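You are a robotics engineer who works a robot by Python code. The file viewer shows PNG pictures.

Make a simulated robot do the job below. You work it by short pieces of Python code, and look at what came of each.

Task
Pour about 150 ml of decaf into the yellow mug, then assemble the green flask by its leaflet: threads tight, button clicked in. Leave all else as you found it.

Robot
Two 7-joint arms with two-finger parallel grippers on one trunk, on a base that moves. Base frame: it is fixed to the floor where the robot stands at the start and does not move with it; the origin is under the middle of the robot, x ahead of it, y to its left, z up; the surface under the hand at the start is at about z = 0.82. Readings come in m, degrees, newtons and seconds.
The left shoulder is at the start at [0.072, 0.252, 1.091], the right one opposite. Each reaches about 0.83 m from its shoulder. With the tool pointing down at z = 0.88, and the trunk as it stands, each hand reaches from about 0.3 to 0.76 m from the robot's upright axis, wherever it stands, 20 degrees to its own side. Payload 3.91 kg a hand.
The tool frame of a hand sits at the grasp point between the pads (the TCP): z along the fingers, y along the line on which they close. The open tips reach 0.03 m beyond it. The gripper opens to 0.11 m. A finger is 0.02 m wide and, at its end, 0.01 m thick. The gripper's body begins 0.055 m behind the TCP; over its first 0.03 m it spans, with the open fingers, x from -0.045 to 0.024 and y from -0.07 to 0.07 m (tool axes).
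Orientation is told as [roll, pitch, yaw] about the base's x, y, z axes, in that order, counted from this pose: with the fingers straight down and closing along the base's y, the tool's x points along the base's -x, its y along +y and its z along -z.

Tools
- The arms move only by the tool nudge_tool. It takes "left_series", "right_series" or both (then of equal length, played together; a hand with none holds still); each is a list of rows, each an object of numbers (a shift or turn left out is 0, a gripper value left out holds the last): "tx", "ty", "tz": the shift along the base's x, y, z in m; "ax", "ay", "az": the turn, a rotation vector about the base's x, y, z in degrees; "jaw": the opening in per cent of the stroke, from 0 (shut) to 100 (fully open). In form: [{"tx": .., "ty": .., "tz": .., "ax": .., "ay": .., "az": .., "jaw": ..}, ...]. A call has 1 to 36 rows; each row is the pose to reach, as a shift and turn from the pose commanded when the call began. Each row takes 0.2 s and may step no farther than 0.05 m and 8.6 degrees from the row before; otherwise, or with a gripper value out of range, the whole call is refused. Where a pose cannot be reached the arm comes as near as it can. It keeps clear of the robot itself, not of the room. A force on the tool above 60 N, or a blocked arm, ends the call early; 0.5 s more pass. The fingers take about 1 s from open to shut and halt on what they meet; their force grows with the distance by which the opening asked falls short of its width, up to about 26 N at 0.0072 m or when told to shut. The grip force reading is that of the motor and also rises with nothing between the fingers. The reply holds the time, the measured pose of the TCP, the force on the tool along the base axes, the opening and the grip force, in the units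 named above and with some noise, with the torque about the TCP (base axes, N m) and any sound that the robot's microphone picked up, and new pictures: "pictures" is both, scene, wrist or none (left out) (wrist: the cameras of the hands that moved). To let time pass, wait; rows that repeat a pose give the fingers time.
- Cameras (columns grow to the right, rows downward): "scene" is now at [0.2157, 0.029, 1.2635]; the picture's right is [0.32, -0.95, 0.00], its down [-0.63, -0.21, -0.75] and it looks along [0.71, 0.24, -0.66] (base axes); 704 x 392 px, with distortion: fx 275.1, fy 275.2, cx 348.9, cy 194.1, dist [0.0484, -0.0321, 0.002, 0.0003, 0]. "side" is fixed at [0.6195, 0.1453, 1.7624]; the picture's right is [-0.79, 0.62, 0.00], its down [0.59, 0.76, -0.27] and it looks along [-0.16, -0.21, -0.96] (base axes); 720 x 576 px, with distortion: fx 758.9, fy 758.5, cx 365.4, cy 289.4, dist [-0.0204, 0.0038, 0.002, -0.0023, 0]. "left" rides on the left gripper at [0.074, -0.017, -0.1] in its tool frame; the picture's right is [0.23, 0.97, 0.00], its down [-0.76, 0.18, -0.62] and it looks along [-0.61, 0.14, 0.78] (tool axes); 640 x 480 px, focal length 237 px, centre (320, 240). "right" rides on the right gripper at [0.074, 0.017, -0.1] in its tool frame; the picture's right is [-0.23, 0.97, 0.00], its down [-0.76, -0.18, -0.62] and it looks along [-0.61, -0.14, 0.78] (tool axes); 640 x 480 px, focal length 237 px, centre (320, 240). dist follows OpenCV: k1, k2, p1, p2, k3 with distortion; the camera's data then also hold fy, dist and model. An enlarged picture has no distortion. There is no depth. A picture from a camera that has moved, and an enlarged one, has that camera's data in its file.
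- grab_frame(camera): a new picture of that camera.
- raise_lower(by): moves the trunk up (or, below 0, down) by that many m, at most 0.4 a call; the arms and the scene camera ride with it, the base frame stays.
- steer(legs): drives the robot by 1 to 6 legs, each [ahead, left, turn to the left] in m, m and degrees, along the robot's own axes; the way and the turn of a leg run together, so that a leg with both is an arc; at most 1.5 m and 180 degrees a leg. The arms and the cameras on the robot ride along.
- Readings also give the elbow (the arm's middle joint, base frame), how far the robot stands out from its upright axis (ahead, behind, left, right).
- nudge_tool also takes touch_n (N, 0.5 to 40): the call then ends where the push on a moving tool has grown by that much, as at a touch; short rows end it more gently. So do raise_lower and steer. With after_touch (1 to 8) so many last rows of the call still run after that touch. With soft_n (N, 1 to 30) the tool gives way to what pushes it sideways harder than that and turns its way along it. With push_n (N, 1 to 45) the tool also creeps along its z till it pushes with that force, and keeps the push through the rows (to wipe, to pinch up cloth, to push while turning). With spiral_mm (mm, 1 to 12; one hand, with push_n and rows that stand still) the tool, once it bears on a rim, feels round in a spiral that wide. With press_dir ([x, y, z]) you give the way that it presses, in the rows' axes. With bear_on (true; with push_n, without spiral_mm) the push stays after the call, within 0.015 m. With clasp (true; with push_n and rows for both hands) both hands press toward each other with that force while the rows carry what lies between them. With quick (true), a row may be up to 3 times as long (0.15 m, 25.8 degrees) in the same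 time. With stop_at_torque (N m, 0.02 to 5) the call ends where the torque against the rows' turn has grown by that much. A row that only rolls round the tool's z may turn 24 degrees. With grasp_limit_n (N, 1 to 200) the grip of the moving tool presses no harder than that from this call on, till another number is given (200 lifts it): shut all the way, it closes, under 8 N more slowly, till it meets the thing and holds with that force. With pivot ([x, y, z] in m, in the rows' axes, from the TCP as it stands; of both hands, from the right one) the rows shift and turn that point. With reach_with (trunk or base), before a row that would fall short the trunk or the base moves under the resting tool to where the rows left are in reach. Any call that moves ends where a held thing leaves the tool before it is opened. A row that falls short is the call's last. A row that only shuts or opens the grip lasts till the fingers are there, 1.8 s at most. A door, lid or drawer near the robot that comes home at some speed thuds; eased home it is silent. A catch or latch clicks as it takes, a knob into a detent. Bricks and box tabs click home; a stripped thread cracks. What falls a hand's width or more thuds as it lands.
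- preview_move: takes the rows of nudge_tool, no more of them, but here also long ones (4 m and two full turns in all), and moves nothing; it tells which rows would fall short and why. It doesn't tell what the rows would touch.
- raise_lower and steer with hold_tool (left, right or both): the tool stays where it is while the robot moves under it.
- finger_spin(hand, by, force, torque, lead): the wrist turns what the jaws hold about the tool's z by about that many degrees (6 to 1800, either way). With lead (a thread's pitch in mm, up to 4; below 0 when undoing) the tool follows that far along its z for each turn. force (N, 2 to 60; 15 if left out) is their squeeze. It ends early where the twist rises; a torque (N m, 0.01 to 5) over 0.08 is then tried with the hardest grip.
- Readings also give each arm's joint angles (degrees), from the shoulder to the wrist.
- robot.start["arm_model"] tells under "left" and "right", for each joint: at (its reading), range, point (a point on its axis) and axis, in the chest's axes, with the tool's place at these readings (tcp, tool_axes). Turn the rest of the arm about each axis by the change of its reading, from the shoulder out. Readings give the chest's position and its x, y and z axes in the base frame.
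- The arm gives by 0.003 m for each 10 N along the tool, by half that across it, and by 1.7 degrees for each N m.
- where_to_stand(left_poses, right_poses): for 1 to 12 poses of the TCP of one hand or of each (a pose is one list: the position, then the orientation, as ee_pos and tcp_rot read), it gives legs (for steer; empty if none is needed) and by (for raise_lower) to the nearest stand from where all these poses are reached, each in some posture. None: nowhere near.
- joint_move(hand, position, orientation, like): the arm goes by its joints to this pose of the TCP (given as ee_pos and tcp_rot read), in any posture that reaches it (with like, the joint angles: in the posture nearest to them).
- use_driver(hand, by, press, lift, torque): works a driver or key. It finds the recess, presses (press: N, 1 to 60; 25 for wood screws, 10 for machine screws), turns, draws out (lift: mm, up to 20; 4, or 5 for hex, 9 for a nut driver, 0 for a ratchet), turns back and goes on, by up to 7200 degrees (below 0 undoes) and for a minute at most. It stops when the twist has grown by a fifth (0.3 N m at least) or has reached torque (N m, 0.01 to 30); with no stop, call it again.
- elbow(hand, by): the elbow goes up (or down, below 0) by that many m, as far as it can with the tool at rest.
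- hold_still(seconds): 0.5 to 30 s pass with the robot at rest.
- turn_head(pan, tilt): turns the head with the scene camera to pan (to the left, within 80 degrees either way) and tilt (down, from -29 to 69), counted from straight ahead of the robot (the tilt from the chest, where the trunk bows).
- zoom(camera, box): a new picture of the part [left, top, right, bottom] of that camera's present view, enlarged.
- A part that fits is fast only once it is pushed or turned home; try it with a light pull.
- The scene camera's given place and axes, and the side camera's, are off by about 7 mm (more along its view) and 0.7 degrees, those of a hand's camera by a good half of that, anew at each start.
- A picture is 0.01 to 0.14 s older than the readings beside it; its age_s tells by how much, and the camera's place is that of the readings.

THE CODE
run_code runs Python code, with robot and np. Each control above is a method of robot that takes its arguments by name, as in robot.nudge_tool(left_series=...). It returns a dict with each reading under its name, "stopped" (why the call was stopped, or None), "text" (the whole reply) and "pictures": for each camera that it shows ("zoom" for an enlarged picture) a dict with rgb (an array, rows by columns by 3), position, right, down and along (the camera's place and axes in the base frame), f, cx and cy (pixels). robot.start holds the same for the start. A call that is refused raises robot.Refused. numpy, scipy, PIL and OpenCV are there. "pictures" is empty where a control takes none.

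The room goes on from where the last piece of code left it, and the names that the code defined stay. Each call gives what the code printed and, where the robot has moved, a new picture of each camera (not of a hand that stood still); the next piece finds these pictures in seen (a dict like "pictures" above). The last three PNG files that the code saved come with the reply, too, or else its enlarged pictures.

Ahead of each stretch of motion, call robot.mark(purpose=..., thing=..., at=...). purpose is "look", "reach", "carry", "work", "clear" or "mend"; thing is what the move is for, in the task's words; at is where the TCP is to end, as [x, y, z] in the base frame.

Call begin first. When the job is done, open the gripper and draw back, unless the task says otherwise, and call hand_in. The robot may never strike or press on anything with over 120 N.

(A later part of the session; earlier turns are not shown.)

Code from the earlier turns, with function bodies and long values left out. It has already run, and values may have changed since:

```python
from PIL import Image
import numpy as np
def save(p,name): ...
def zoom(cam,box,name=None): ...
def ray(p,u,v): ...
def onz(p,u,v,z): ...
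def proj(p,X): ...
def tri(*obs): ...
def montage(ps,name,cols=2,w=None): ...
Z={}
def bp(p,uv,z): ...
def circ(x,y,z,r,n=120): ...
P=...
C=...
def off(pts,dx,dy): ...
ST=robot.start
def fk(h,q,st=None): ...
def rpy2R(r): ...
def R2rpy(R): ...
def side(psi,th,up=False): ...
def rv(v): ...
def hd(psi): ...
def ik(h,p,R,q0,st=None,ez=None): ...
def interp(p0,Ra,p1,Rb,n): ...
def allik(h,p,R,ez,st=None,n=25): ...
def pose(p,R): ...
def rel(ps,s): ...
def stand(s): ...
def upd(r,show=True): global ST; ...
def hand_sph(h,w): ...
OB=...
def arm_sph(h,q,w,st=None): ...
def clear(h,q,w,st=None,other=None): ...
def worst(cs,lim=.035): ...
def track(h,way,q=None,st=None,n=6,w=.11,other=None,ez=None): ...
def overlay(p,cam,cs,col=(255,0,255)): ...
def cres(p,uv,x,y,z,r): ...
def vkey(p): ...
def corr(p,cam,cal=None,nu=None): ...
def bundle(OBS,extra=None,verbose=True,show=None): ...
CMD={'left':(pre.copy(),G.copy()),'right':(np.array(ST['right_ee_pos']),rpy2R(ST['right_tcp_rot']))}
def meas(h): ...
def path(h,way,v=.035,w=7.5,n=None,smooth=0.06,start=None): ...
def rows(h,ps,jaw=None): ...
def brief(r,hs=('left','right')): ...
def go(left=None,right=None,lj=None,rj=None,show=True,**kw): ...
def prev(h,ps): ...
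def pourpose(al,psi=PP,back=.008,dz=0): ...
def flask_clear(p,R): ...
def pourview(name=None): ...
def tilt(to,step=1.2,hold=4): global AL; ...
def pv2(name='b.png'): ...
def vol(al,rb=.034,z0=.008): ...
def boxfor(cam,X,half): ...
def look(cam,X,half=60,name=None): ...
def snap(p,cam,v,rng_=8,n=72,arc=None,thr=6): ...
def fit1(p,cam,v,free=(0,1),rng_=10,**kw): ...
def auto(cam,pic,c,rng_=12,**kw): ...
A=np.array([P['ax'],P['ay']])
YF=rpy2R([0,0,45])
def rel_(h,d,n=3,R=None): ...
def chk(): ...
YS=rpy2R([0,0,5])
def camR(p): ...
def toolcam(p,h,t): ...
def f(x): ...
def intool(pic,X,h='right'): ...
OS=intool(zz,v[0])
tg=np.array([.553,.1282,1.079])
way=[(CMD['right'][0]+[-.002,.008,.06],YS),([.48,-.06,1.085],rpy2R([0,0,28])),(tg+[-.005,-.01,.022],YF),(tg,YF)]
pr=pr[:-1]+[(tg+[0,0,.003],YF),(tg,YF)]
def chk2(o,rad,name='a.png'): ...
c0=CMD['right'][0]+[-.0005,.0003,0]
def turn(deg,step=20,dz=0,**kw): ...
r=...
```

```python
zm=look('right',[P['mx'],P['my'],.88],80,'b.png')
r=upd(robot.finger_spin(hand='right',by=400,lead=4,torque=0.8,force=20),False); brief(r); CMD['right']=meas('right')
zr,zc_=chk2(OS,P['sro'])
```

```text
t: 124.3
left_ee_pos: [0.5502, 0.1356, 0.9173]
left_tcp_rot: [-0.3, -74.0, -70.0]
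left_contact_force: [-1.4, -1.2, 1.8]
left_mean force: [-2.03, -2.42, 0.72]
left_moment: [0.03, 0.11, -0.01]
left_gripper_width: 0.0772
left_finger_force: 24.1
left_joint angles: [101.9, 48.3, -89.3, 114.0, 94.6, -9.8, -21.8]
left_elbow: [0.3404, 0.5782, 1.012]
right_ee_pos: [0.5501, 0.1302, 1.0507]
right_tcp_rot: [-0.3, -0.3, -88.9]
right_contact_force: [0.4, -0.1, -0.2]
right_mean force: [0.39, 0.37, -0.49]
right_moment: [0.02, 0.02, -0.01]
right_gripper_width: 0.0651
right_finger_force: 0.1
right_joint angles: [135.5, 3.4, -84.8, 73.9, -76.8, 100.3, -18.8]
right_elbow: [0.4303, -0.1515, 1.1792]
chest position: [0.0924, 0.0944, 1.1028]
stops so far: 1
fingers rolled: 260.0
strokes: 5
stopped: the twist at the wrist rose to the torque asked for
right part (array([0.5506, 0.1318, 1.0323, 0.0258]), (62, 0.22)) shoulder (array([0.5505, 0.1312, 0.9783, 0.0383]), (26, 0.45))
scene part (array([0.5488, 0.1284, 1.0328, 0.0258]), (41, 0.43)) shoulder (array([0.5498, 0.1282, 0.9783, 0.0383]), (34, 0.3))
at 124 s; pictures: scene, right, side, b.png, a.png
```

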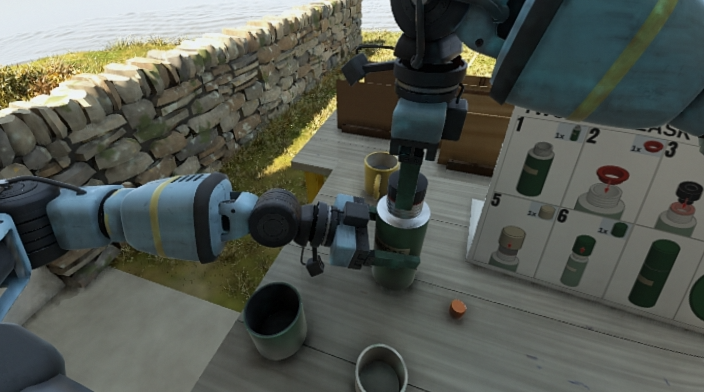

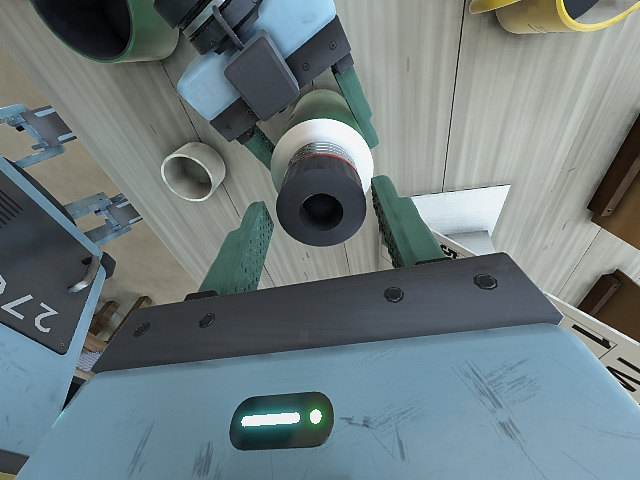

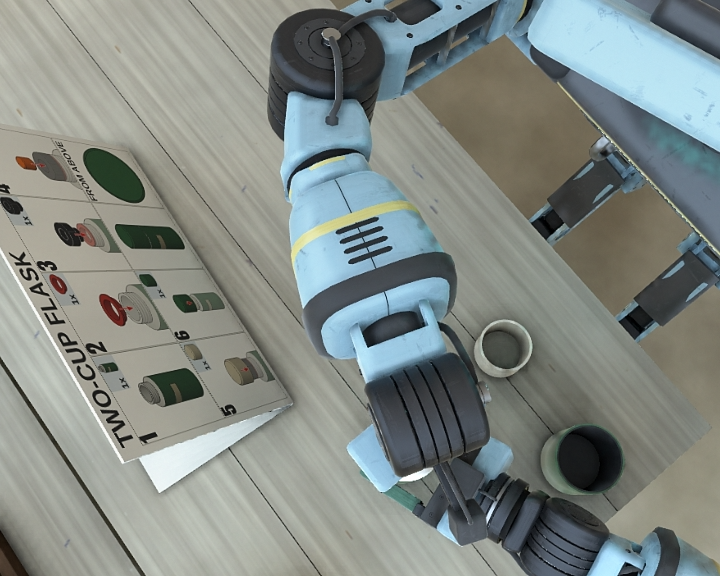

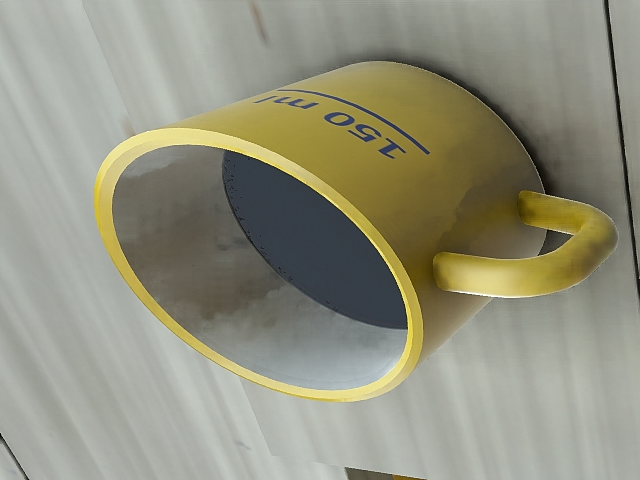

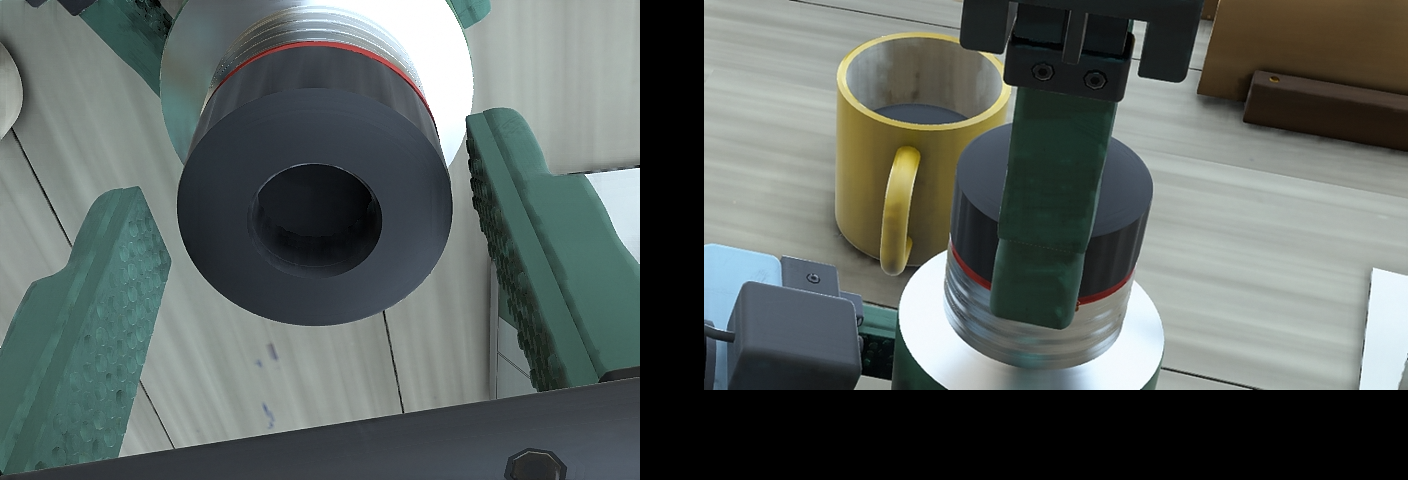

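```python
q=corr(Z['stop_r4'],'right')
for dpt in (.014,.016,.018,.02): print(dpt,cres(q,[(325,260)],.4747,-.3342,.8598-dpt,.0117))
A=np.array([.5498,.1282]); OB['flask'][:2]=A; OB['neck']=[*A,.026,1.033]; del OB['stopper']
YB=rpy2R([0,0,48]); bp_=np.array([P['bx']+.0008,P['by']+.0008,0]); c0=CMD['right'][0]
way=[(c0+[0,0,.03],rpy2R([0,0,-70])),([.53,.07,1.09],rpy2R([0,0,0])),(bp_+[-.008,-.012,1.05],rpy2R([0,0,40])),(bp_+[-.004,-.006,.96],YB),(bp_+[0,0,.885],YB)]
track('right',way,w=.065,other=(ST['left_joint angles'],.078))
pr=path('right',way,v=.034,w=8,smooth=.03); print(len(pr),prev('right',pr))
qq=np.array(ST['right_joint angles']); cs=[]
for p,R in pr: qq,e=ik('right',p,R,qq); cs.append(clear('right',qq,.065,other=(ST['left_joint angles'],.078)))
print([round(c['neck'][0],3) for c in cs],worst(cs))
```

```text
0.014 [-3.2296]
0.016 [-7.8272]
0.018 [-12.3451]
0.02 [-16.7853]
[0.55  0.13  1.081] [137.   3. -82.  71. -76. 103. -39.] err 0.0 elb [ 0.43 -0.14  1.19] {'neck': (0.006, 'finger')}
[0.53 0.07 1.09] [ 134.   13.  -76.   85.  -78.  108. -104.] err 0.0 elb [ 0.43 -0.2   1.18] {'neck': (0.019, 'finger')}
[0.499 0.006 1.05 ] [ 127.   25.  -73.  103.  -79.  108. -140.] err 0.0 elb [ 0.42 -0.27  1.14] {'neck': (0.023, 'finger')}
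[0.503 0.012 0.96 ] [ 119.   26.  -78.  106.  -88.  101. -148.] err 0.0 elb [ 0.42 -0.28  1.09] {}
[0.507 0.018 0.885] [ 112.   26.  -84.  106.  -96.   95. -149.] err 0.0 elb [ 0.42 -0.28  1.05] {'flask': (0.031, 'body'), 'button': (0.025, 'finger'), 'table': (0.033, 'finger')}
23 every row is in reach
[0.005, 0.008, 0.016, 0.02, 0.019, 0.019, 0.021, 0.022, 0.023, 0.024, 0.025, 0.025, 0.023, 0.028, 0.041, 0.057, 0.075, 0.073, 0.056, 0.05, 0.047, 0.044, 0.037] {'flask': (0.031, 'body'), 'neck': (0.005, 'finger'), 'button': (0.025, 'finger'), 'table': (0.033, 'finger')}
at 124 s; pictures: scene, side
```

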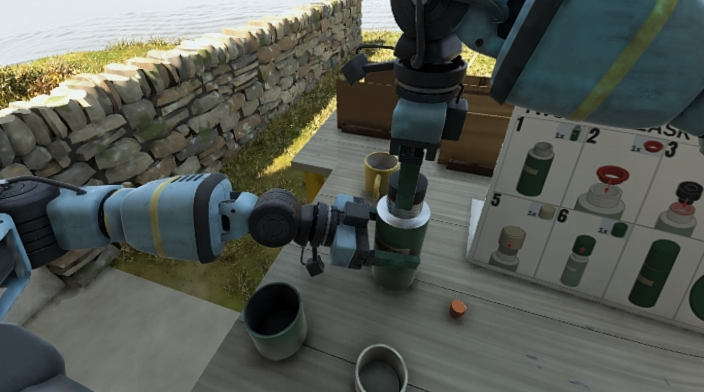

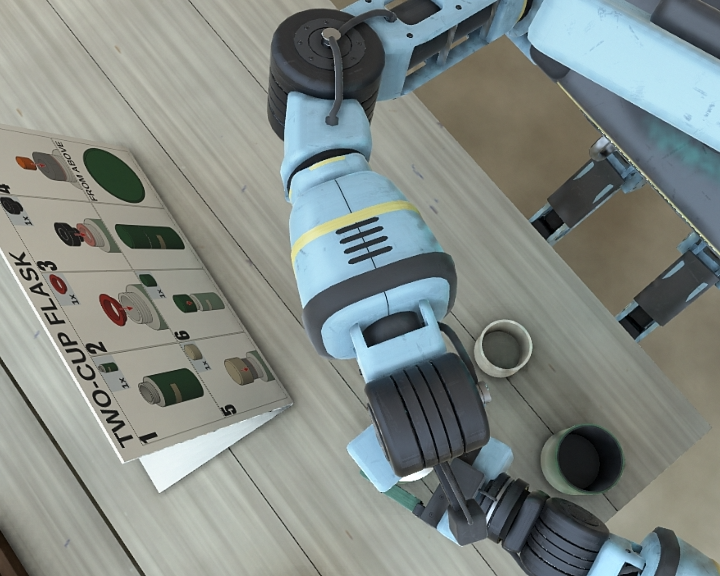

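```python
robot.mark(purpose='reach',thing='orange button',at=[float(bp_[0]),float(bp_[1]),.8645])
r=go(right=pr,rj={9:34})
zz=look('right',bp_+[0,0,.84],70); v=fit1(zz,'right',[P[k] for k in C['bt']],(0,1),12); o_=intool(zz,v[0]); print(v[::2],o_)
Image.fromarray(overlay(zz,'right',[v[0]])).save('a.png')
zs_=look('side',[*A,1.0],60); zc_=look('scene',[*A,1.01],70); zb_=look('scene',[*A,.92],130)
for z_,cam in ((zs_,'side'),(zc_,'scene')): print(cam,fit1(z_,cam,[*A,1.0325,P['sro']],(0,1),8)[::2],fit1(z_,cam,[*A,P['fsz'],P['fR']],(0,1),8)[::2])
montage([zs_,zc_,overlay(zb_,'scene',[[*A,P['T'],P['fR']]])],'b.png')
```

```text
t: 129.4
right_ee_pos: [0.506, 0.0173, 0.8851]
right_tcp_rot: [-0.2, 0.0, 47.9]
right_contact_force: [-0.4, 0.4, 1.1]
right_moment: [0.0, 0.02, -0.01]
right_gripper_width: 0.037
right_finger_force: 0.0
right_joint angles: [119.9, 26.5, -92.3, 106.1, -91.2, 87.7, -148.3]
right_elbow: [0.4168, -0.2794, 1.0877]
right joints allow a turn about the tool's z of: [320.0, -20.0]
chest position: [0.0927, 0.0944, 1.1009]
stops so far: 1
(array([0.5067, 0.0186, 0.8415, 0.0102]), (57, 0.42)) [-0.0027 -0.0001  0.0426]
side (array([0.55  , 0.1282, 1.0325, 0.0258]), (61, 0.2)) (array([0.5498, 0.128 , 0.9783, 0.0383]), (68, 0.42))
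scene (array([0.5492, 0.1284, 1.0325, 0.0258]), (66, 0.25)) (array([0.5501, 0.1284, 0.9783, 0.0383]), (54, 0.16))
at 129 s; pictures: scene, right, side, a.png, b.png
```

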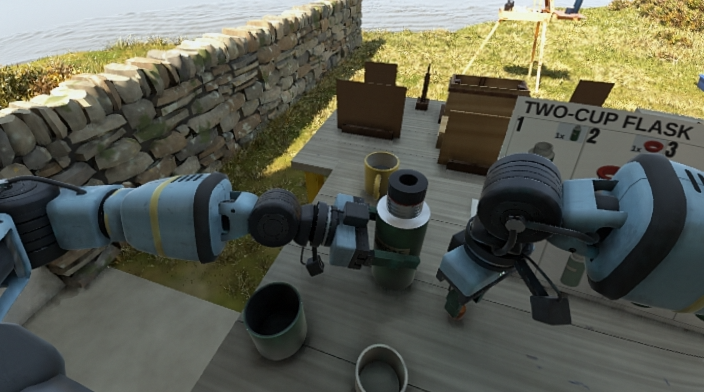

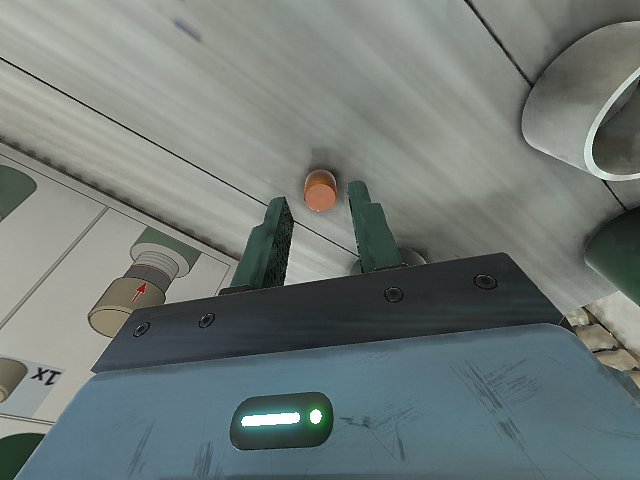

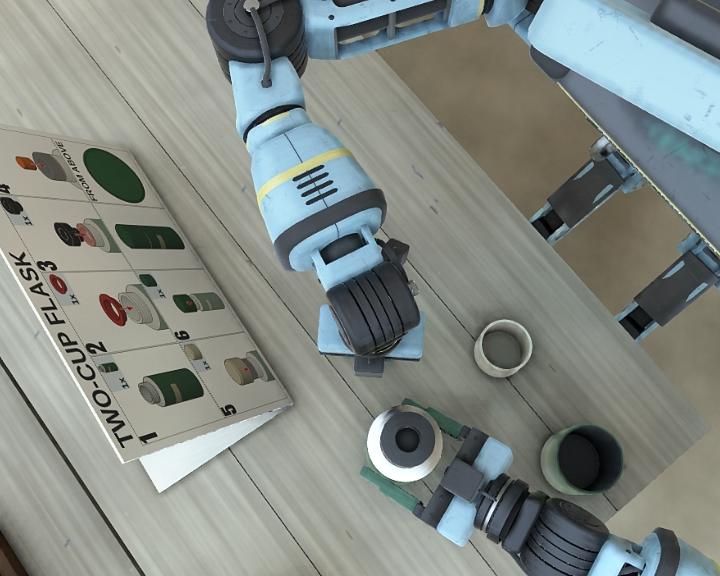

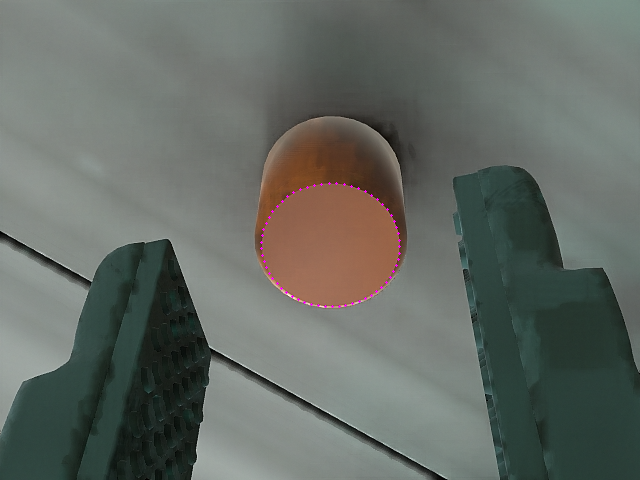

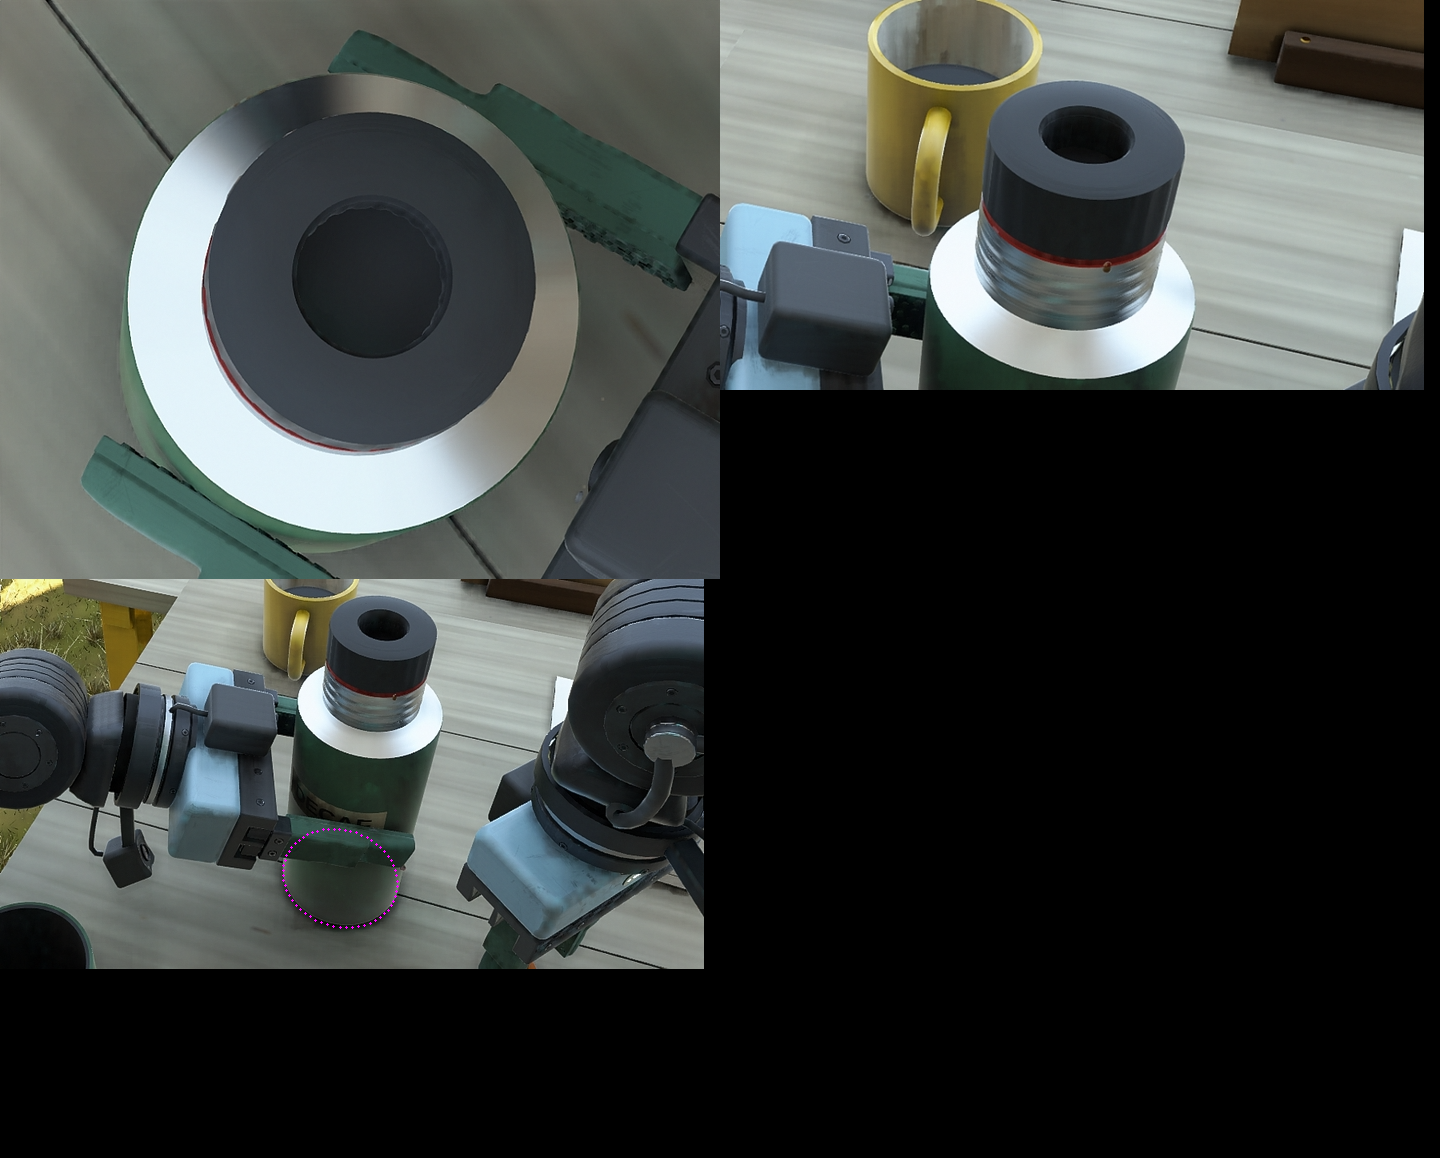

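```python
A=np.array([.55,.1283])
tg2=CMD['right'][0]+YB@[-.0022,0,.0205]
ps=path('right',[(tg2,YB)],v=.012)
r=go(right=ps+[ps[-1]],rj={-1:0})
zz=look('right',bp_+[0,0,.84],70,'b.png'); v=fit1(zz,'right',[P[k] for k in C['bt']],(0,1),12); OBT=intool(zz,v[0]); print(v[::2],OBT)
assert .019<ST['right_gripper_width']<.024
tg=np.array([.5522,.1305,1.086])
way=[(tg2+[-.004,-.006,.08],YB),(tg2+[-.004,-.003,.2],YB),(tg+[-.02,-.05,.02],YF),(tg+[0,0,.012],YF),(tg,YF)]
pr=path('right',way,v=.032,smooth=.03); pr=pr[:-1]+[(tg+[0,0,.003],YF),(tg,YF)]
print([(round(float(np.hypot(*(p[:2]-A))),3),round(float(p[2]-.045),3)) for p,_ in pr])
robot.mark(purpose='carry',thing='orange button',at=[.552,.130,1.064])
r=go(right=pr)
def chk3(o,rad,name='a.png'):
    zr=look('right',[*A,1.045],75); zc_=look('scene',[*A,1.04],60); p,R=meas('right'); c=p+R@o
    for z_,cam,d in ((zr,'right',np.zeros(3)),(zc_,'scene',np.array([-.0015,-.002,-.001]))):
        print(cam,'part',fit1(z_,cam,[*(c+d),rad],(0,1,2),9)[::2],'stopper',fit1(z_,cam,[*(A+[.0015,.002]+d[:2]),1.032,P['sro']],(0,1,2),9)[::2])
    montage([zr,zc_],name); return zr,zc_
zr,zc_=chk3(OBT,P['brt'])
```

```text
t: 131.1
right_ee_pos: [0.5098, 0.0191, 0.8635]
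right_tcp_rot: [-0.2, -0.1, 48.2]
right_contact_force: [-0.4, 0.0, 0.9]
right_moment: [0.01, -0.03, 0.0]
right_gripper_width: 0.0213
right_finger_force: 26.3
right_joint angles: [118.0, 26.1, -93.5, 105.0, -93.5, 86.2, -149.2]
right_elbow: [0.4223, -0.2744, 1.0741]
right joints allow a turn about the tool's z of: [320.0, -20.0]
chest position: [0.0927, 0.0943, 1.1009]
stops so far: 1
(array([0.5087, 0.0174, 0.8415, 0.0102]), (53, 0.23)) [-0.0002 -0.0004  0.0226]
[(0.117, 0.831), (0.119, 0.853), (0.122, 0.883), (0.123, 0.913), (0.122, 0.943), (0.122, 0.973), (0.121, 1.003), (0.106, 1.028), (0.08, 1.044), (0.054, 1.057), (0.024, 1.057), (0.003, 1.051), (0.003, 1.044), (0.003, 1.041)]
t: 134.2
right_ee_pos: [0.5513, 0.1293, 1.0852]
right_tcp_rot: [-0.1, -0.1, 45.2]
right_contact_force: [0.9, 0.1, -0.1]
right_moment: [0.01, -0.02, -0.03]
right_gripper_width: 0.0213
right_finger_force: 26.2
right_joint angles: [138.2, 2.4, -82.5, 70.2, -75.8, 103.4, -154.5]
right_elbow: [0.4261, -0.1395, 1.1981]
right joints allow a turn about the tool's z of: [350.0, -20.0]
chest position: [0.0929, 0.0943, 1.1007]
stops so far: 1
right part (array([0.5517, 0.1282, 1.0617, 0.0102]), (54, 0.24)) stopper (array([0.5503, 0.129 , 1.032 , 0.0258]), (32, 0.41))
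scene part (array([0.5533, 0.1265, 1.0609, 0.0102]), (38, 0.22)) stopper (array([0.5493, 0.1276, 1.0324, 0.0258]), (50, 0.29))
at 134 s; pictures: scene, right, side, b.png, a.png
```

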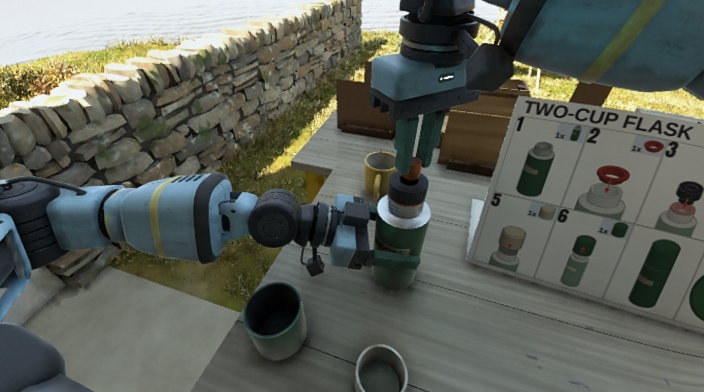

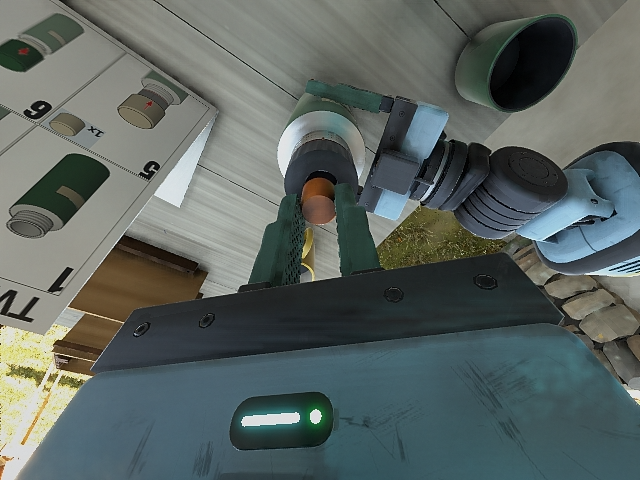

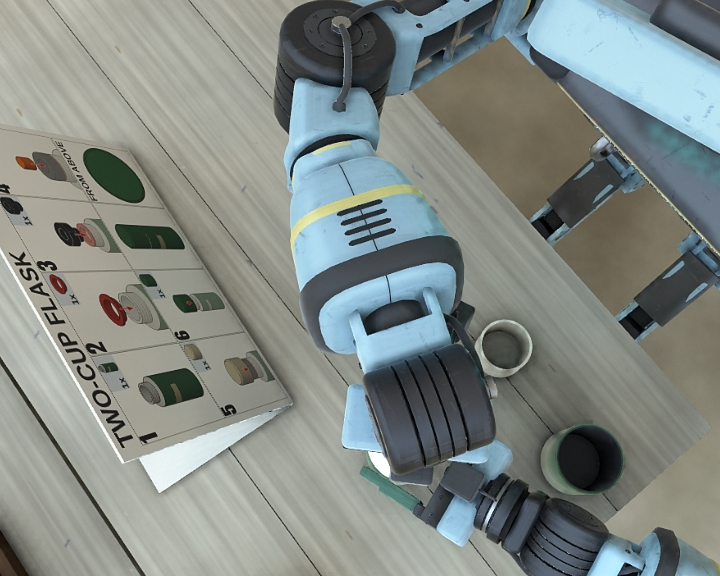

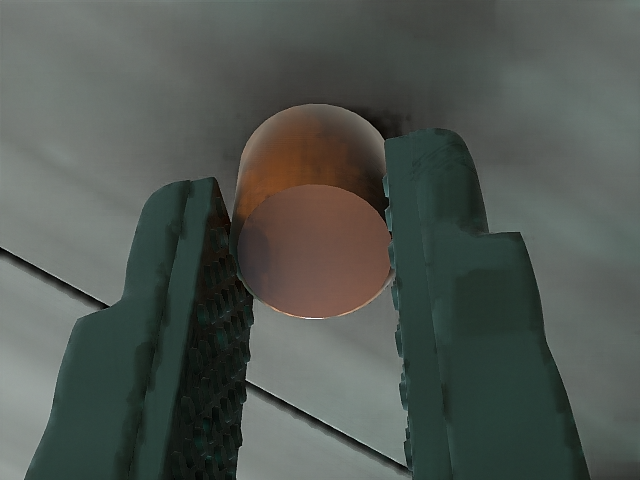

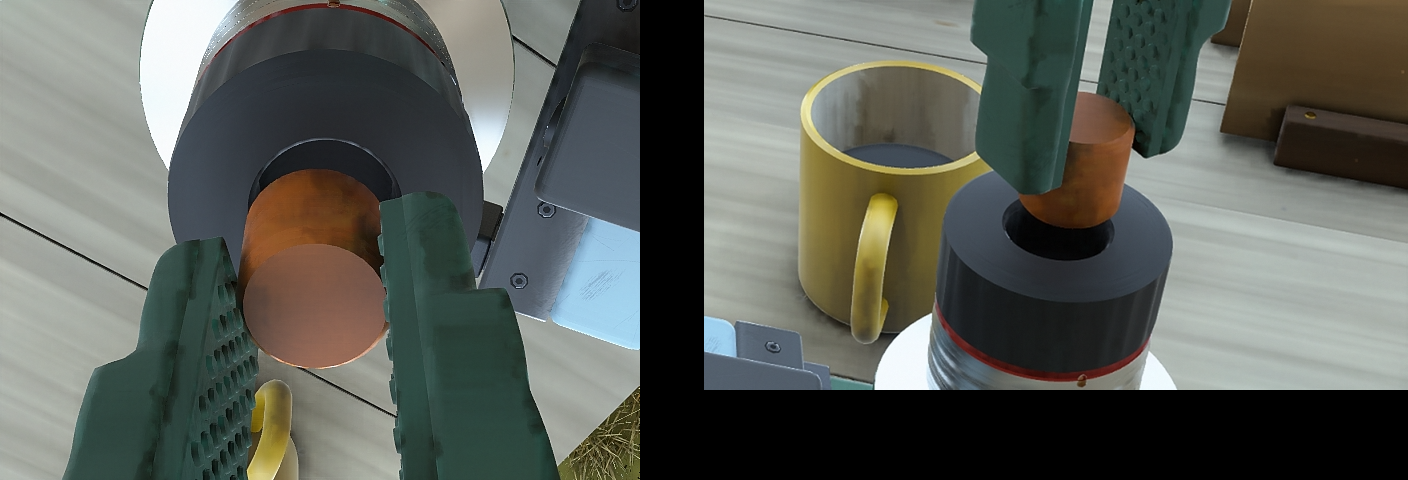

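```python
c0=CMD['right'][0]+[-.0012,.001,0]
robot.mark(purpose='work',thing='orange button',at=[float(c0[0]),float(c0[1]),1.064])
r=go(right=[(c0-[0,0,d],YF) for d in np.linspace(.001,.023,11)],touch_n=5)
zr,zc_=chk3(OBT,P['brt'])
```

```text
t: 137.1
right_ee_pos: [0.5512, 0.1309, 1.0645]
right_tcp_rot: [0.0, -0.1, 45.1]
right_contact_force: [0.3, 0.4, -0.4]
right_moment: [0.0, -0.04, -0.02]
right_gripper_width: 0.0213
right_finger_force: 25.5
right_joint angles: [136.3, 3.0, -83.3, 72.5, -77.0, 101.6, -153.3]
right_elbow: [0.43, -0.147, 1.1853]
right joints allow a turn about the tool's z of: [350.0, -20.0]
chest position: [0.0928, 0.0943, 1.1007]
heard: snap
stops so far: 1
stopped in row 11 (right hand): the force on the tool changed by as much as was asked; the commanded pose now lies on the row's line, as far along as the tool got
right part (array([0.5509, 0.1294, 1.0428, 0.0102]), (57, 0.5)) stopper (array([0.551 , 0.1294, 1.0321, 0.0258]), (35, 0.34))
scene part (array([0.549 , 0.1277, 1.0426, 0.0102]), (32, 0.32)) stopper (array([0.5488, 0.1277, 1.0326, 0.0258]), (42, 0.21))
at 137 s; pictures: scene, right, side, a.png
```

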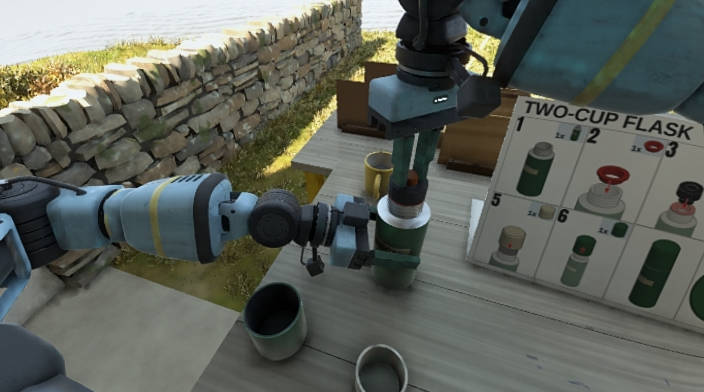

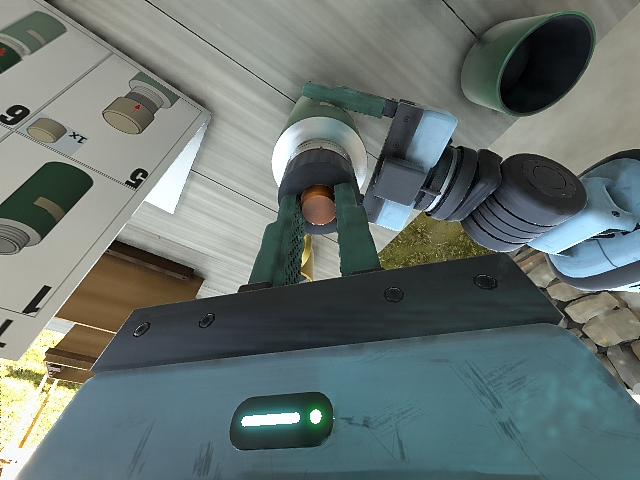

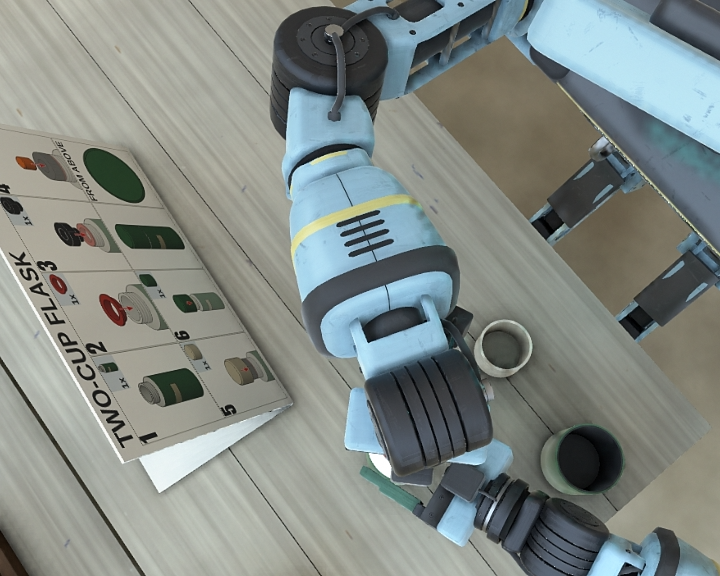

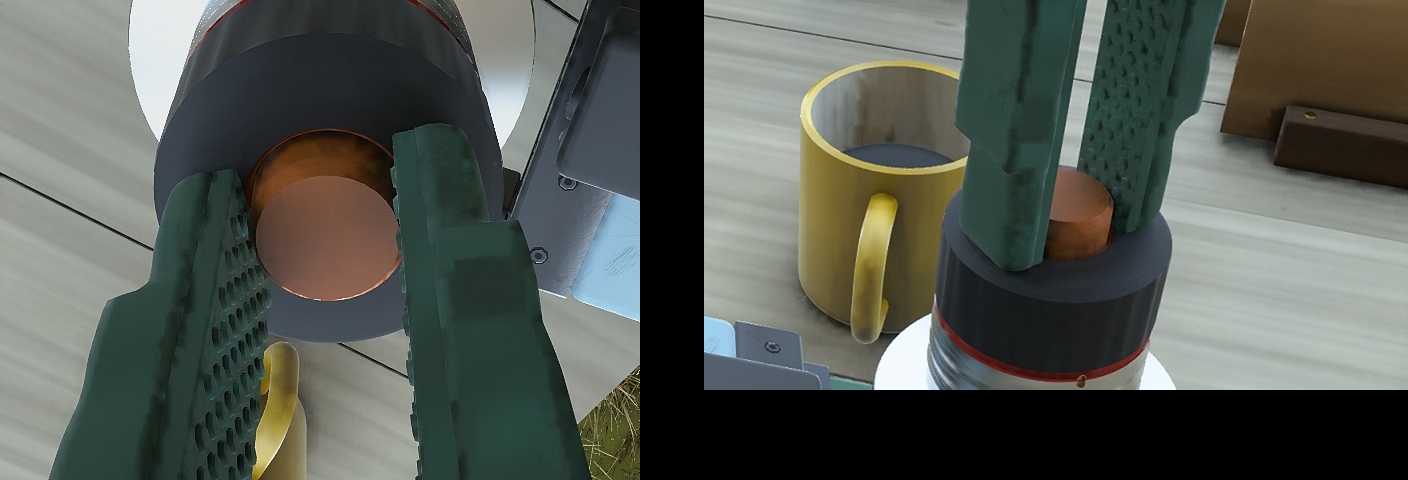

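```python
c1=np.r_[c0[:2],ST['right_ee_pos'][2]]; CMD['right']=(c1,YF)
r=go(right=[(c1-[0,0,d],YF) for d in (.0015,.003,.004,.004)])
r=go(right=[(c1+[0,0,d],YF) for d in (-.001,.001,.0022,.0022,.0022,.0022)],show=('left','right'))
zr,zc_=chk3(OBT,P['brt'])
```

```text
t: 138.0
right_ee_pos: [0.5509, 0.131, 1.0645]
right_tcp_rot: [-0.1, -0.2, 45.1]
right_contact_force: [2.5, 0.1, 6.1]
right_moment: [0.01, 0.04, 0.01]
right_gripper_width: 0.0213
right_finger_force: 26.0
right_joint angles: [136.3, 3.0, -83.3, 72.6, -77.0, 101.6, -153.3]
right_elbow: [0.4286, -0.1482, 1.1854]
right joints allow a turn about the tool's z of: [350.0, -20.0]
chest position: [0.0926, 0.0943, 1.1008]
stops so far: 1
t: 139.3
left_ee_pos: [0.5507, 0.136, 0.9176]
left_tcp_rot: [2.2, -74.1, -72.6]
left_contact_force: [-3.5, -1.6, 0.0]
left_mean force: [-2.58, -1.35, 0.58]
left_moment: [0.13, -0.26, 0.0]
left_gripper_width: 0.0771
left_finger_force: 23.1
left_joint angles: [102.0, 48.4, -89.4, 114.1, 94.1, -9.6, -22.0]
left_elbow: [0.34, 0.5767, 1.0164]
right_ee_pos: [0.552, 0.13, 1.0653]
right_tcp_rot: [-0.2, -0.3, 45.1]
right_contact_force: [3.0, 1.2, -5.5]
right_mean force: [2.79, 1.17, -6.38]
right_moment: [0.09, -0.12, -0.03]
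right_gripper_width: 0.0213
right_finger_force: 25.9
right_joint angles: [136.4, 3.1, -83.2, 72.9, -77.0, 101.6, -153.1]
right_elbow: [0.4299, -0.1462, 1.1861]
right joints allow a turn about the tool's z of: [350.0, -20.0]
chest position: [0.0931, 0.0944, 1.1007]
stops so far: 1
right part (array([0.5491, 0.1285, 1.0443, 0.0102]), (56, 0.54)) stopper (array([0.5493, 0.1286, 1.0337, 0.0258]), (34, 0.3))
scene part (array([0.5297, 0.1273, 1.0572, 0.0102]), (24, 0.44)) stopper (array([0.5478, 0.1277, 1.0337, 0.0258]), (43, 0.21))
at 139 s; pictures: scene, side, a.png
```

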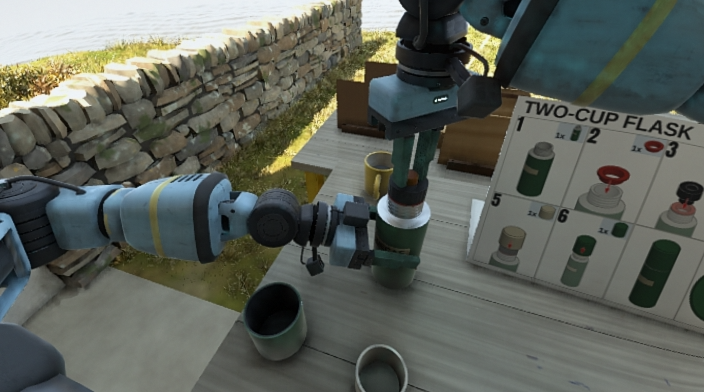

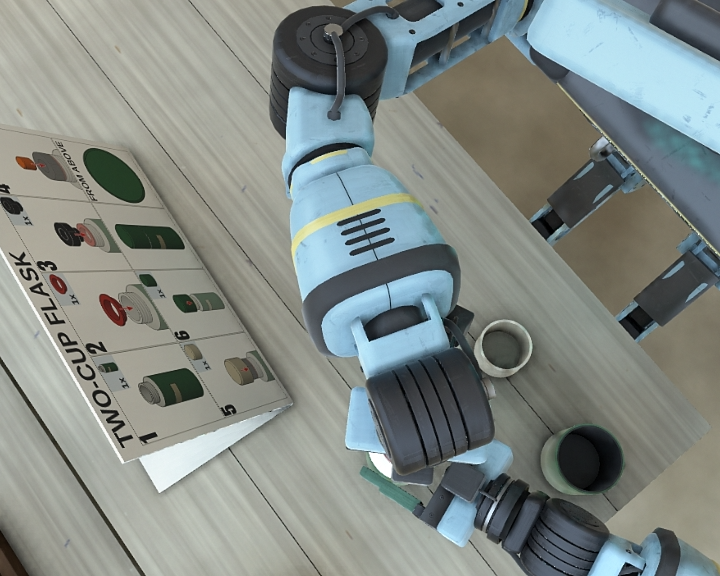

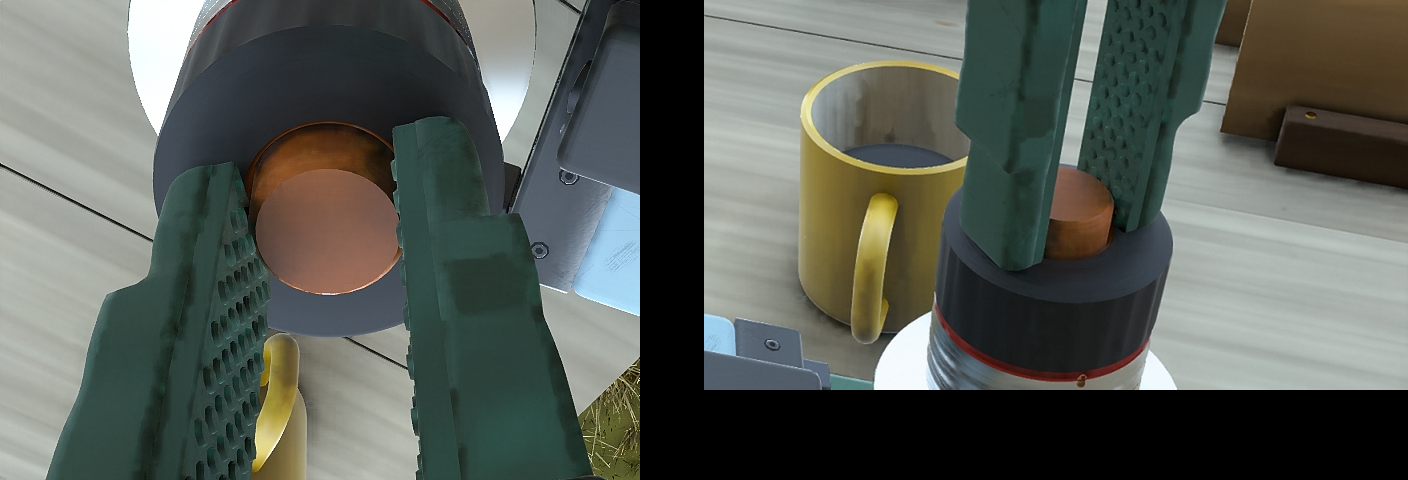

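```python
for cam,pic,pre_,z0 in (('scene','wc_sc','w',.822),('side','cups_sd','w',.822),('left','wc_l','w',.822),('left','gc_l','g',.823),('left','gc_l2','g',.823),('side','lh_sd3','g',.823)):
    try: print(pic,pre_,fit1(Z[pic],cam,[P[pre_+'x'],P[pre_+'y'],z0,P[pre_+'ri']],(2,),6,thr=1.0)[::2])
    except Exception as e: print(pic,e)
del OB['button']; OB['neck'][3]=1.043
W=np.array([P['wx']+.0005,P['wy']+.001,0]); ot=(ST['left_joint angles'],.078)
def flip(psi,th,a): return rv(hd(psi)*a)@side(psi,th,True)
for psi,th in ((85,16),(100,16)):
  Gw=side(psi,th,True); AH=.014; Tw=W+[0,0,.851]-AH*Gw[:,2]
  print('psi',psi)
  q1=track('right',[(c1+[0,0,.03],rpy2R([0,0,25])),([.45,.02,1.06],side(psi+30,70,True)),(Tw-.07*Gw[:,2]+[0,0,.06],side(psi,30,True)),(Tw-.06*Gw[:,2],Gw),(Tw,Gw)],w=.085,other=ot,n=10)
  for sg in (1,-1):
    print(' flip',sg); Gd=flip(65,th,180); Td=np.r_[A,1.016]-AH*Gd[:,2]
    track('right',[(Tw+[0,-.01,.07],Gw),([.43,.05,1.0],flip(psi-10,th,sg*60)),([.47,.05,1.07],flip(70,th,sg*120)),(Td+[0,0,.07],Gd),(Td,Gd)],q=q1,w=.064,other=ot,n=10)
```

```text
wc_sc w (array([0.3726, 0.1107, 0.8204, 0.0288]), (11, 0.43))
cups_sd w (array([0.3726, 0.1107, 0.831 , 0.0288]), (20, 0.5))
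wc_l w (array([0.3726, 0.1107, 0.8219, 0.0288]), (26, 0.65))
gc_l g (array([0.3906, 0.2682, 0.8197, 0.0352]), (6, 0.62))
gc_l2 g (array([0.3906, 0.2682, 0.825 , 0.0352]), (12, 0.63))
lh_sd3 g (array([0.3906, 0.2682, 0.8154, 0.0352]), (27, 0.63))
psi 85
[0.551 0.132 1.094] [ 140.    2.  -83.   69.  -74.  104. -135.] err 0.0 elb [ 0.42 -0.14  1.2 ] {'neck': (0.015, 'finger')}
[0.45 0.02 1.06] [140.  36. -87. 111. -58.  82. -38.] err 0.0 elb [ 0.38 -0.33  1.19] {'neck': (0.01, 'finger')}
[0.366 0.031 0.934] [113.  61. -97. 144. -99.  25.  -4.] err 2.6 elb [ 0.3  -0.43  1.06] {}
[0.367 0.041 0.871] [ 109.   58. -116.  137. -107.   -3.  -14.] err 1.4 elb [ 0.3  -0.42  1.04] {'wcup': (0.029, 'finger'), 'table': (0.023, 'body')}
[0.372 0.098 0.855] [ 118.   39. -129.  132.  -64.  -19.  -50.] err 0.0 elb [ 0.38 -0.35  1.06] {'wcup': (0.008, 'finger'), 'table': (0.006, 'body')}
 flip 1
[0.372 0.088 0.925] [ 131.   43. -129.  140.  -55.  -16.  -49.] err 0.0 elb [ 0.37 -0.37  1.12] {'wcup': (-0.002, 'finger'), 'table': (0.013, 'body')}
[0.43 0.05 1.  ] [111.  58. -92. 131. -24.  16. -18.] err 0.0 elb [ 0.31 -0.42  1.06] {}
[0.47 0.05 1.07] [104.  55. -80. 126.  12.  15.   9.] err 0.0 elb [ 0.32 -0.42  1.04] {}
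[0.544 0.116 1.082] [ 80.  31. -53. 119.  34. -11.  28.] err 0.0 elb [ 0.35 -0.31  0.91] {'flask': (0.033, 'cam'), 'neck': (0.032, 'finger'), 'table': (0.029, 'forearm')}
[0.544 0.116 1.012] [ 73.  32. -57. 115.  30.  -2.  24.] err 0.0 elb [ 0.32 -0.31  0.88] {'flask': (0.016, 'finger'), 'neck': (0.005, 'finger'), 'table': (0.002, 'forearm'), 'otherarm': (0.02, 'cam')}
 flip -1
[0.372 0.088 0.925] [ 131.   43. -129.  140.  -55.  -16.  -49.] err 0.0 elb [ 0.37 -0.37  1.12] {'wcup': (-0.002, 'finger'), 'table': (0.013, 'body')}
[0.43 0.05 1.  ] [ 154.   39. -145.  144.  -49.  -43.  -98.] err 7.9 elb [ 0.35 -0.36  1.22] {}
[0.47 0.05 1.07] [ 157.   38. -142.  142.  -48.  -57. -153.] err 8.1 elb [ 0.34 -0.35  1.23] {}
[0.544 0.116 1.082] [ 158.   17. -147.  114.  -69.  -63. -172.] err 21.6 elb [ 0.38 -0.24  1.27] {'neck': (0.014, 'finger')}
[0.544 0.116 1.012] [ 146.   17. -147.  108.  -77.  -65. -172.] err 30.8 elb [ 0.41 -0.24  1.21] {'flask': (0.022, 'finger'), 'neck': (-0.007, 'finger'), 'otherarm': (0.028, 'cam')}
psi 100
[0.551 0.132 1.094] [ 140.    2.  -83.   69.  -74.  104. -135.] err 0.0 elb [ 0.42 -0.14  1.2 ] {'neck': (0.015, 'finger')}
[0.45 0.02 1.06] [138.  33. -86. 107. -55.  87. -53.] err 0.0 elb [ 0.39 -0.32  1.18] {'neck': (0.013, 'finger')}
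[0.387 0.032 0.934] [109.  57. -90. 133. -63.  35. -45.] err 0.0 elb [ 0.31 -0.42  1.05] {}
[0.385 0.042 0.871] [ 86.  55. -83. 125. -49.  31. -75.] err 0.0 elb [ 0.29 -0.41  0.97] {'wcup': (0.03, 'finger'), 'table': (0.023, 'body')}
[0.375 0.098 0.855] [ 89.  46. -90. 123. -58.  22. -67.] err 0.0 elb [ 0.33 -0.38  0.96] {'wcup': (0.008, 'finger'), 'table': (0.006, 'body')}
 flip 1
[0.375 0.088 0.925] [100.  49. -90. 130. -57.  22. -57.] err 0.0 elb [ 0.33 -0.39  1.01] {'wcup': (-0.002, 'finger'), 'table': (0.013, 'body')}
[0.43 0.05 1.  ] [107.  53. -85. 120. -22.  37. -21.] err 0.0 elb [ 0.33 -0.4   1.04] {}
[0.47 0.05 1.07] [104.  55. -80. 126.  11.  15.   9.] err 0.0 elb [ 0.32 -0.41  1.03] {}
[0.544 0.116 1.082] [ 80.  31. -54. 119.  33. -11.  28.] err 0.0 elb [ 0.35 -0.31  0.91] {'flask': (0.033, 'cam'), 'neck': (0.032, 'finger'), 'table': (0.029, 'forearm')}
[0.544 0.116 1.012] [ 73.  32. -57. 115.  30.  -2.  25.] err 0.0 elb [ 0.32 -0.31  0.88] {'flask': (0.016, 'finger'), 'neck': (0.005, 'finger'), 'table': (0.002, 'forearm'), 'otherarm': (0.02, 'cam')}
 flip -1
[0.375 0.088 0.925] [100.  49. -90. 130. -57.  22. -57.] err 0.0 elb [ 0.33 -0.39  1.01] {'wcup': (-0.002, 'finger'), 'table': (0.013, 'body')}
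[0.43 0.05 1.  ] [  99.   59.  -81.  139. -119.   10.  -47.] err 0.0 elb [ 0.3  -0.43  1.02] {}
[0.47 0.05 1.07] [  71.   45.  -48.  142. -164.   30.  -72.] err 0.0 elb [ 0.29 -0.38  0.91] {'table': (0.032, 'forearm')}
[0.544 0.116 1.082] [  83.   33.  -58.  119. -164.    9. -132.] err 0.0 elb [ 0.35 -0.32  0.93] {'flask': (0.033, 'cam'), 'neck': (0.014, 'finger'), 'table': (0.019, 'forearm')}
[0.544 0.116 1.012] [  73.   32.  -58.  115. -164.    2. -141.] err 0.0 elb [ 0.32 -0.31  0.89] {'flask': (0.016, 'finger'), 'neck': (0.005, 'finger'), 'table': (0.004, 'forearm'), 'otherarm': (0.02, 'cam')}
at 139 s; pictures: none, as the robot has not moved
```

```python
psi,th=90,18; Gw=side(psi,th,True); AH=.014; Tw=W+[0,0,.8515]-AH*Gw[:,2]
def simcl(h,ps,w,other=None,q=None):
    qq=np.array(ST[h+'_joint angles'] if q is None else q); cs=[]; em=0
    for p,R in ps: qq,e=ik(h,p,R,qq); em=max(e,em); cs.append(clear(h,qq,w,other=other))
    print('q',np.round(qq),'err %.1f'%em,'elbow',fk(h,qq)[2][3],worst(cs)); return cs,qq
way=[(c1+[0,0,.035],rpy2R([0,0,28])),([.47,.04,1.085],side(psi+45,75,True)),(Tw-.07*Gw[:,2]+[0.01,0,.06],side(psi+3,32,True)),(Tw-.055*Gw[:,2]+[0,0,.004],Gw)]
pr=[(c1,YF)]+path('right',way,v=.03,w=8.2,smooth=.04,start=(c1,YF)); print(len(pr),prev('right',pr))
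cs,qq=simcl('right',pr[3:],.085,ot); print([round(c['neck'][0],3) for c in cs[:10]])
robot.mark(purpose='reach',thing='inner cup',at=[float(v) for v in Tw])
r=go(right=pr,rj={0:32,3:80})
```

```text
23 every row is in reach
q [ 92.  58. -92. 134. -71.  15. -51.] err 0.0 elbow [ 0.2859 -0.4249  0.9937] {'neck': (0.021, 'finger'), 'wcup': (0.026, 'finger'), 'table': (0.031, 'body')}
[0.028, 0.031, 0.028, 0.025, 0.023, 0.022, 0.021, 0.023, 0.028, 0.035]
t: 144.3
right_ee_pos: [0.3725, 0.0465, 0.878]
right_tcp_rot: [0.0, 71.9, -90.0]
right_contact_force: [-0.7, -0.3, -0.4]
right_moment: [0.02, 0.03, 0.04]
right_gripper_width: 0.0877
right_finger_force: 0.0
right_joint angles: [93.8, 58.3, -94.4, 133.9, -69.3, 14.3, -52.5]
right_elbow: [0.2881, -0.4259, 1.0009]
right joints allow a turn about the tool's z of: [360.0, -130.0]
chest position: [0.0923, 0.0951, 1.1025]
stops so far: 1
at 144 s; pictures: scene, right, side
```

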